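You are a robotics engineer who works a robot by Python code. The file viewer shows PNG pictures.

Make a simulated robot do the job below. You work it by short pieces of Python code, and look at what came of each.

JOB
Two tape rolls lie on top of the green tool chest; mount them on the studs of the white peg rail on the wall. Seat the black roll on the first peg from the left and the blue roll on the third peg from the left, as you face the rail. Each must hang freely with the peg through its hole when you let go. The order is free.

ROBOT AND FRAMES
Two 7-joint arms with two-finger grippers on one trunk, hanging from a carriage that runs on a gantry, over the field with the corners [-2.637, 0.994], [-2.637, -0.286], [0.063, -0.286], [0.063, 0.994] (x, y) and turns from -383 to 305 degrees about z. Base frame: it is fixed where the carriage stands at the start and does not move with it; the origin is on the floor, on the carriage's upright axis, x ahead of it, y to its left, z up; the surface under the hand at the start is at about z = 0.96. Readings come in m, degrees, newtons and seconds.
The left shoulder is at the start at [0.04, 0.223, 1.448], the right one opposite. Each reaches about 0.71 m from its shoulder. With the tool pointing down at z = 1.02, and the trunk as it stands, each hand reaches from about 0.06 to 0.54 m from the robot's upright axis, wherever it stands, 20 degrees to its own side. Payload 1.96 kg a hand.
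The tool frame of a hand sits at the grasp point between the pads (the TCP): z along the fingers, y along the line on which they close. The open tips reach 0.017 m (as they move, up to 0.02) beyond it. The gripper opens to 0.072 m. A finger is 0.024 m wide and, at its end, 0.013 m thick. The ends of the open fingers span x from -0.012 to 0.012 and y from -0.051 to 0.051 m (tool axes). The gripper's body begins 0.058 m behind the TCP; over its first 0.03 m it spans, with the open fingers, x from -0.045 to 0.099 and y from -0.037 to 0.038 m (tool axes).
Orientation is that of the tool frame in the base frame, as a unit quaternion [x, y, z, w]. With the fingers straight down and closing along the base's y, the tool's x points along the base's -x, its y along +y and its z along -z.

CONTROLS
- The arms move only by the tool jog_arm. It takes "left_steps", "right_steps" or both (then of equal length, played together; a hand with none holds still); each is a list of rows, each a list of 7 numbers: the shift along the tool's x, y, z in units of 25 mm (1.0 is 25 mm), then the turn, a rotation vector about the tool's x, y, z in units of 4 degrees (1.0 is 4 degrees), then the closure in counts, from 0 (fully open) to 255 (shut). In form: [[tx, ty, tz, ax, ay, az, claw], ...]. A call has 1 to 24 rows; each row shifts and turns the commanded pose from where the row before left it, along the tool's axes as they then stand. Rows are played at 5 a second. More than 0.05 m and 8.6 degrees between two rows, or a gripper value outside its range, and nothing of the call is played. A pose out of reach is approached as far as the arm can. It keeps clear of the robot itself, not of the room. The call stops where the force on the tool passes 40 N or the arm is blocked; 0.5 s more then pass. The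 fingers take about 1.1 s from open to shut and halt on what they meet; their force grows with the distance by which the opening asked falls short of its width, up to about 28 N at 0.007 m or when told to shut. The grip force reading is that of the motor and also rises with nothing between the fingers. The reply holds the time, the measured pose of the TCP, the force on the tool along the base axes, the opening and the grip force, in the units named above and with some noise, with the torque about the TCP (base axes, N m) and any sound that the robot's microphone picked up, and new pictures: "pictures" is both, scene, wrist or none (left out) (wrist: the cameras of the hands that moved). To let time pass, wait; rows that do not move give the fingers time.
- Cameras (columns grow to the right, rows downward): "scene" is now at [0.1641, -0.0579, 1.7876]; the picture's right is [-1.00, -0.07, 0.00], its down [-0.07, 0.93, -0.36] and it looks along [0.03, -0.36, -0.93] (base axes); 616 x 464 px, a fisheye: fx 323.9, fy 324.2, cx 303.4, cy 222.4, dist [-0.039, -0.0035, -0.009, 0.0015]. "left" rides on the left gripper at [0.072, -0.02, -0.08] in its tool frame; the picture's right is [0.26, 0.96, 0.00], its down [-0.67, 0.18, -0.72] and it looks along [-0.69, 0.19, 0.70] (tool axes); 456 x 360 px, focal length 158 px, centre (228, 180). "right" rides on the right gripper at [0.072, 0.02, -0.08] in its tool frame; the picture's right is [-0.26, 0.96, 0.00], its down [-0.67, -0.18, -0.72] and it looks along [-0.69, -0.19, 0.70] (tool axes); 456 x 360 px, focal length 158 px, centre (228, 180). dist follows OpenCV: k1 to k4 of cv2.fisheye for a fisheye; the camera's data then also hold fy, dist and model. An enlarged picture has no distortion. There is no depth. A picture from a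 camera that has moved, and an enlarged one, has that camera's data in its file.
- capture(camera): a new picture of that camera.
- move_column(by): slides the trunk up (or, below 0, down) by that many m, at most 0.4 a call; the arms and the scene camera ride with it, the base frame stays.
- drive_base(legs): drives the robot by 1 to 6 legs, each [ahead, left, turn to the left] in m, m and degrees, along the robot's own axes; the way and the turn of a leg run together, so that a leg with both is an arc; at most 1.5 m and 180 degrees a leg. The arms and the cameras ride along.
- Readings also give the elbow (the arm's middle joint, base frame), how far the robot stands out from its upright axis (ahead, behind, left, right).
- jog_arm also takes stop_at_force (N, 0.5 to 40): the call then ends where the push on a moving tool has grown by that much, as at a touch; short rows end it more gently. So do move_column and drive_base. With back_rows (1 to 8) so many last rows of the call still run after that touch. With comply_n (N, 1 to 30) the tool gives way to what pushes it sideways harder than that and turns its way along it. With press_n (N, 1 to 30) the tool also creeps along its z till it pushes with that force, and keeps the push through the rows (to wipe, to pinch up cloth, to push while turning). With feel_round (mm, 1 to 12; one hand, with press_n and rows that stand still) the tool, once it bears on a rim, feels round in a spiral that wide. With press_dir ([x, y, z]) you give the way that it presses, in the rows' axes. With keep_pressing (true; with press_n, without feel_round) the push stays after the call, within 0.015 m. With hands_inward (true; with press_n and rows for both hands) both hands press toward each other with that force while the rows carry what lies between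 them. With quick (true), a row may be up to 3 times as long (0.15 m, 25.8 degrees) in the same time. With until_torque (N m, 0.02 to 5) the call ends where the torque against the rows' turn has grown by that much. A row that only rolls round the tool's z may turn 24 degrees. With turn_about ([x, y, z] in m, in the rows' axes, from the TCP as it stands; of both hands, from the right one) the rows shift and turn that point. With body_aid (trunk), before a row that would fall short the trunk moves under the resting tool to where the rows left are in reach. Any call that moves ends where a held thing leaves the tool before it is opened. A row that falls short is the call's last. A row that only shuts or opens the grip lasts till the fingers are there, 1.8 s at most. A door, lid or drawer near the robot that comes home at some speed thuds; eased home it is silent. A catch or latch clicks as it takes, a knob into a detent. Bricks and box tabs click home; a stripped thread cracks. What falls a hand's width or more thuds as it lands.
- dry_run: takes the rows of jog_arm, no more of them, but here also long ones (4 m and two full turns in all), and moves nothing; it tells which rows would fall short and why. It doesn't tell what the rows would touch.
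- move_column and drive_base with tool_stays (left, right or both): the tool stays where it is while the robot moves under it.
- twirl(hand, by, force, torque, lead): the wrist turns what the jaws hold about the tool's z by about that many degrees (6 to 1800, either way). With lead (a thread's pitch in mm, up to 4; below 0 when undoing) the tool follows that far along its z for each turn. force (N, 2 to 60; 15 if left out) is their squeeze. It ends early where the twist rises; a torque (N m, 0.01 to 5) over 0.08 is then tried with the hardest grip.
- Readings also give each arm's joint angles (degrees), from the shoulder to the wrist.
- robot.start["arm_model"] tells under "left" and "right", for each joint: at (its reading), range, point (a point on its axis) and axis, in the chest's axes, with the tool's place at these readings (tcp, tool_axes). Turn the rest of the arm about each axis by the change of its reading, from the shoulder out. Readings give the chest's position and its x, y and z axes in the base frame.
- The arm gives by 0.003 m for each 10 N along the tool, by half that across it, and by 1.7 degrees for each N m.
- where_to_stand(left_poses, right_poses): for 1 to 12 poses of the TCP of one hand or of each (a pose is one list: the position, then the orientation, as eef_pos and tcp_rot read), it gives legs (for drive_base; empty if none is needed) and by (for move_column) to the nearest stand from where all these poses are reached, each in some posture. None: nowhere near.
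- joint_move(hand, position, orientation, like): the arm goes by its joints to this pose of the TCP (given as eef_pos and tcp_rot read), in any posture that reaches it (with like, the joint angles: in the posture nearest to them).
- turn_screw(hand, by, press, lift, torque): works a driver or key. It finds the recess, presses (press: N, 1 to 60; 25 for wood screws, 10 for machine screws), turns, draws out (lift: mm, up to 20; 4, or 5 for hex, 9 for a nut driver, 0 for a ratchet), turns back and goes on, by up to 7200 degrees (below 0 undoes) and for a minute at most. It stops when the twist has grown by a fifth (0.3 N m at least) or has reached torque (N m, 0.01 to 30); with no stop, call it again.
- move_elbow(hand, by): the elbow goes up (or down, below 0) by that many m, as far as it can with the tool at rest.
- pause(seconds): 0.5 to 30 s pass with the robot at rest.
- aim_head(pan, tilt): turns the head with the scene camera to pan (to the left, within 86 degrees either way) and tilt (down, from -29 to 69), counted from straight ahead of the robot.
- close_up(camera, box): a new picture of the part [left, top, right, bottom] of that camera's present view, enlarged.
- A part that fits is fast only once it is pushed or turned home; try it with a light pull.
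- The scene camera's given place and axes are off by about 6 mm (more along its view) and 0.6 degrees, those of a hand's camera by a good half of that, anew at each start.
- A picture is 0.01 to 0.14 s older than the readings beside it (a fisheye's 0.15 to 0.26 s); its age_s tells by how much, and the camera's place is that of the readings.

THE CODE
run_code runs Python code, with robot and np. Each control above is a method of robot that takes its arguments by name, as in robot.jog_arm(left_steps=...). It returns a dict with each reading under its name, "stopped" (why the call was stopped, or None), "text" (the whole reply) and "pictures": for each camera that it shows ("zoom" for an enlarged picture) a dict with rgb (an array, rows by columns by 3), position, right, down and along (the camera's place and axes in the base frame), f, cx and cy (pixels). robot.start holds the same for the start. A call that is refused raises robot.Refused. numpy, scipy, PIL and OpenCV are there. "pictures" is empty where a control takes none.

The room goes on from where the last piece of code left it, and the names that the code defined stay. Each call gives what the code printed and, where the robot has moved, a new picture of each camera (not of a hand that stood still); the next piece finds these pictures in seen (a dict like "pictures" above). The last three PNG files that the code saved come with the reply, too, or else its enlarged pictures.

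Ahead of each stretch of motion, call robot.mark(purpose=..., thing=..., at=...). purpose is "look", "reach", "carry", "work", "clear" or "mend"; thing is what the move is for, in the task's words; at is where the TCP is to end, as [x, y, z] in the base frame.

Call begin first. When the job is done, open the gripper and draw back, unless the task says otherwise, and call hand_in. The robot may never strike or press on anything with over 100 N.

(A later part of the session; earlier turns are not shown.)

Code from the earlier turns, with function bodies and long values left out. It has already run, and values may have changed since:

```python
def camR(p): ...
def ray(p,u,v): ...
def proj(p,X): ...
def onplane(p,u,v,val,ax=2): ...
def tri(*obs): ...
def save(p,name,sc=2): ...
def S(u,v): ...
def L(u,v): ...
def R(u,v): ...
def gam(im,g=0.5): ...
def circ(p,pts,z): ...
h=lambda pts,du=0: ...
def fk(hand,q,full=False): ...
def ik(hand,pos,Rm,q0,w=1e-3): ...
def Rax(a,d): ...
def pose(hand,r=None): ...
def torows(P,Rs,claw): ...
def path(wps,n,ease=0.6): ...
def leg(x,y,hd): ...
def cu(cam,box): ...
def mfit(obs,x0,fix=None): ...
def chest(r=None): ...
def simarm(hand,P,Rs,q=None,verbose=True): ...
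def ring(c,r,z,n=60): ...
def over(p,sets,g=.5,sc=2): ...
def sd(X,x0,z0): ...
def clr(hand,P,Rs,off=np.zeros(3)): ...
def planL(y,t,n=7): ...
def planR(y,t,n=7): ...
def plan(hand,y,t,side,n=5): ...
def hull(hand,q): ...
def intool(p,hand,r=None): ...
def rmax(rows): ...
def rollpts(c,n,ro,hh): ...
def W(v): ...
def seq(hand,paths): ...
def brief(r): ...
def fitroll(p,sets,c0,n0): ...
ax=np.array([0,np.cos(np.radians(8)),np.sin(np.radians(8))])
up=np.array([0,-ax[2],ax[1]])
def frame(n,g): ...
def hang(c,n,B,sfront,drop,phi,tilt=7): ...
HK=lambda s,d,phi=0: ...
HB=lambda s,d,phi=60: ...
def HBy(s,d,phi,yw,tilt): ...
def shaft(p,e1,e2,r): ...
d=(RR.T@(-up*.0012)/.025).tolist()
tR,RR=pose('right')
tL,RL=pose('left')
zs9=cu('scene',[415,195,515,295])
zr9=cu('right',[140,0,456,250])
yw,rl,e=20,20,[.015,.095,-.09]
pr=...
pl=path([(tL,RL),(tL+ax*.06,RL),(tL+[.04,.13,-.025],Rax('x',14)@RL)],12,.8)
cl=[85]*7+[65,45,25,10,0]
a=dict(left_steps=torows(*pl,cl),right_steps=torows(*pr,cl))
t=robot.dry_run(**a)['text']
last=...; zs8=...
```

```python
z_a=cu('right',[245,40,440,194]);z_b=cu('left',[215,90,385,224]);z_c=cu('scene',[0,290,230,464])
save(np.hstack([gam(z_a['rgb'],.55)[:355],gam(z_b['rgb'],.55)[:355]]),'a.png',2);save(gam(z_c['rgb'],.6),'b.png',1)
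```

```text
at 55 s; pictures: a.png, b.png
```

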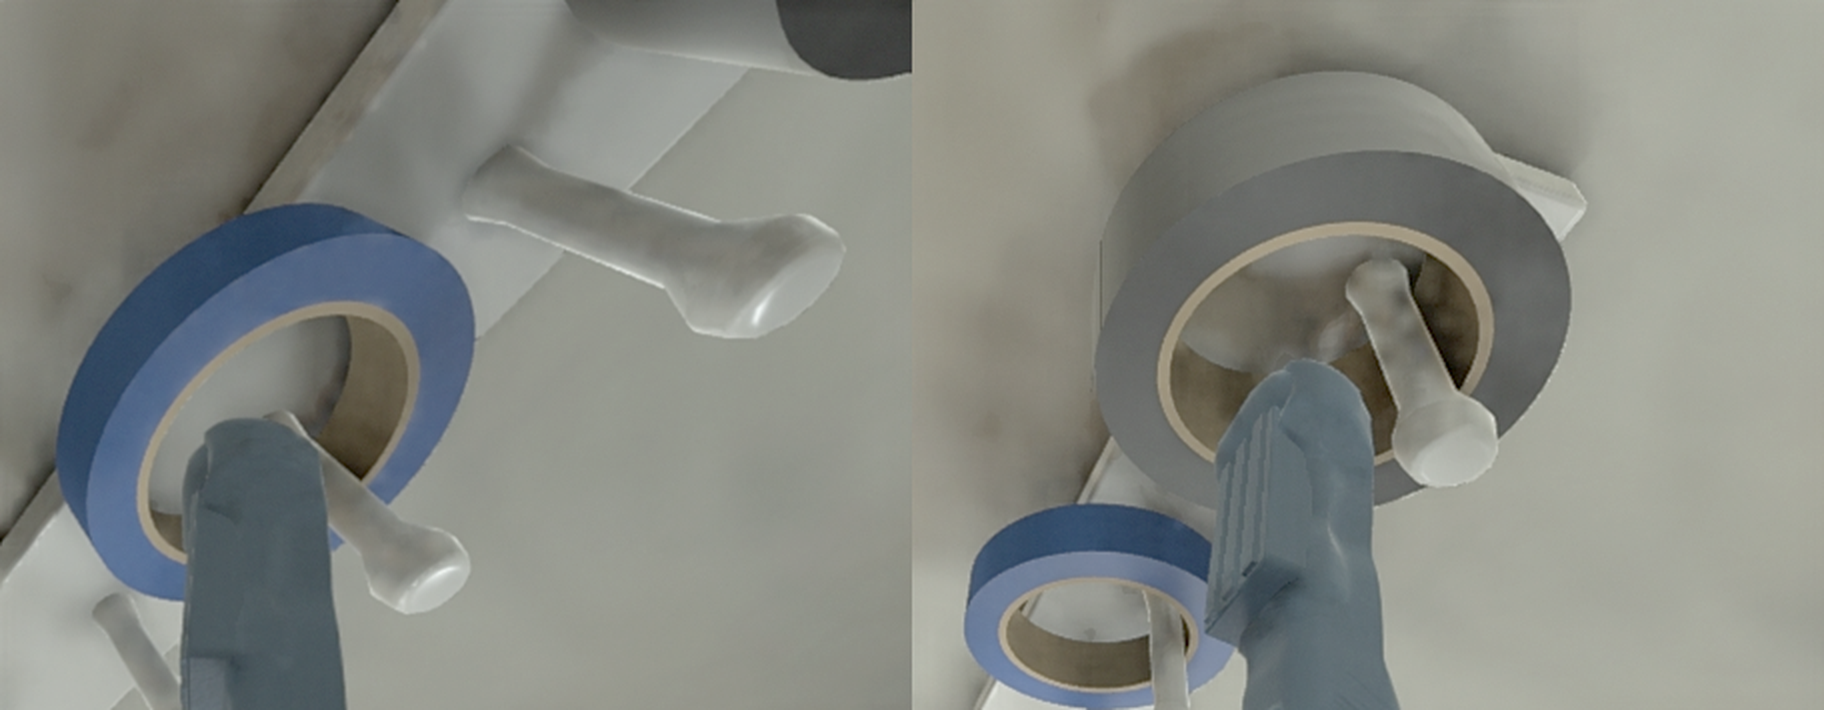

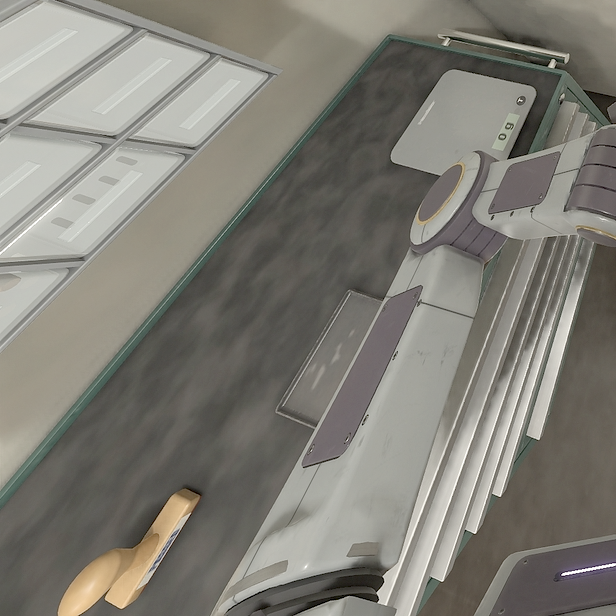

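Request:
hand_in()

```text
Handed in.
```

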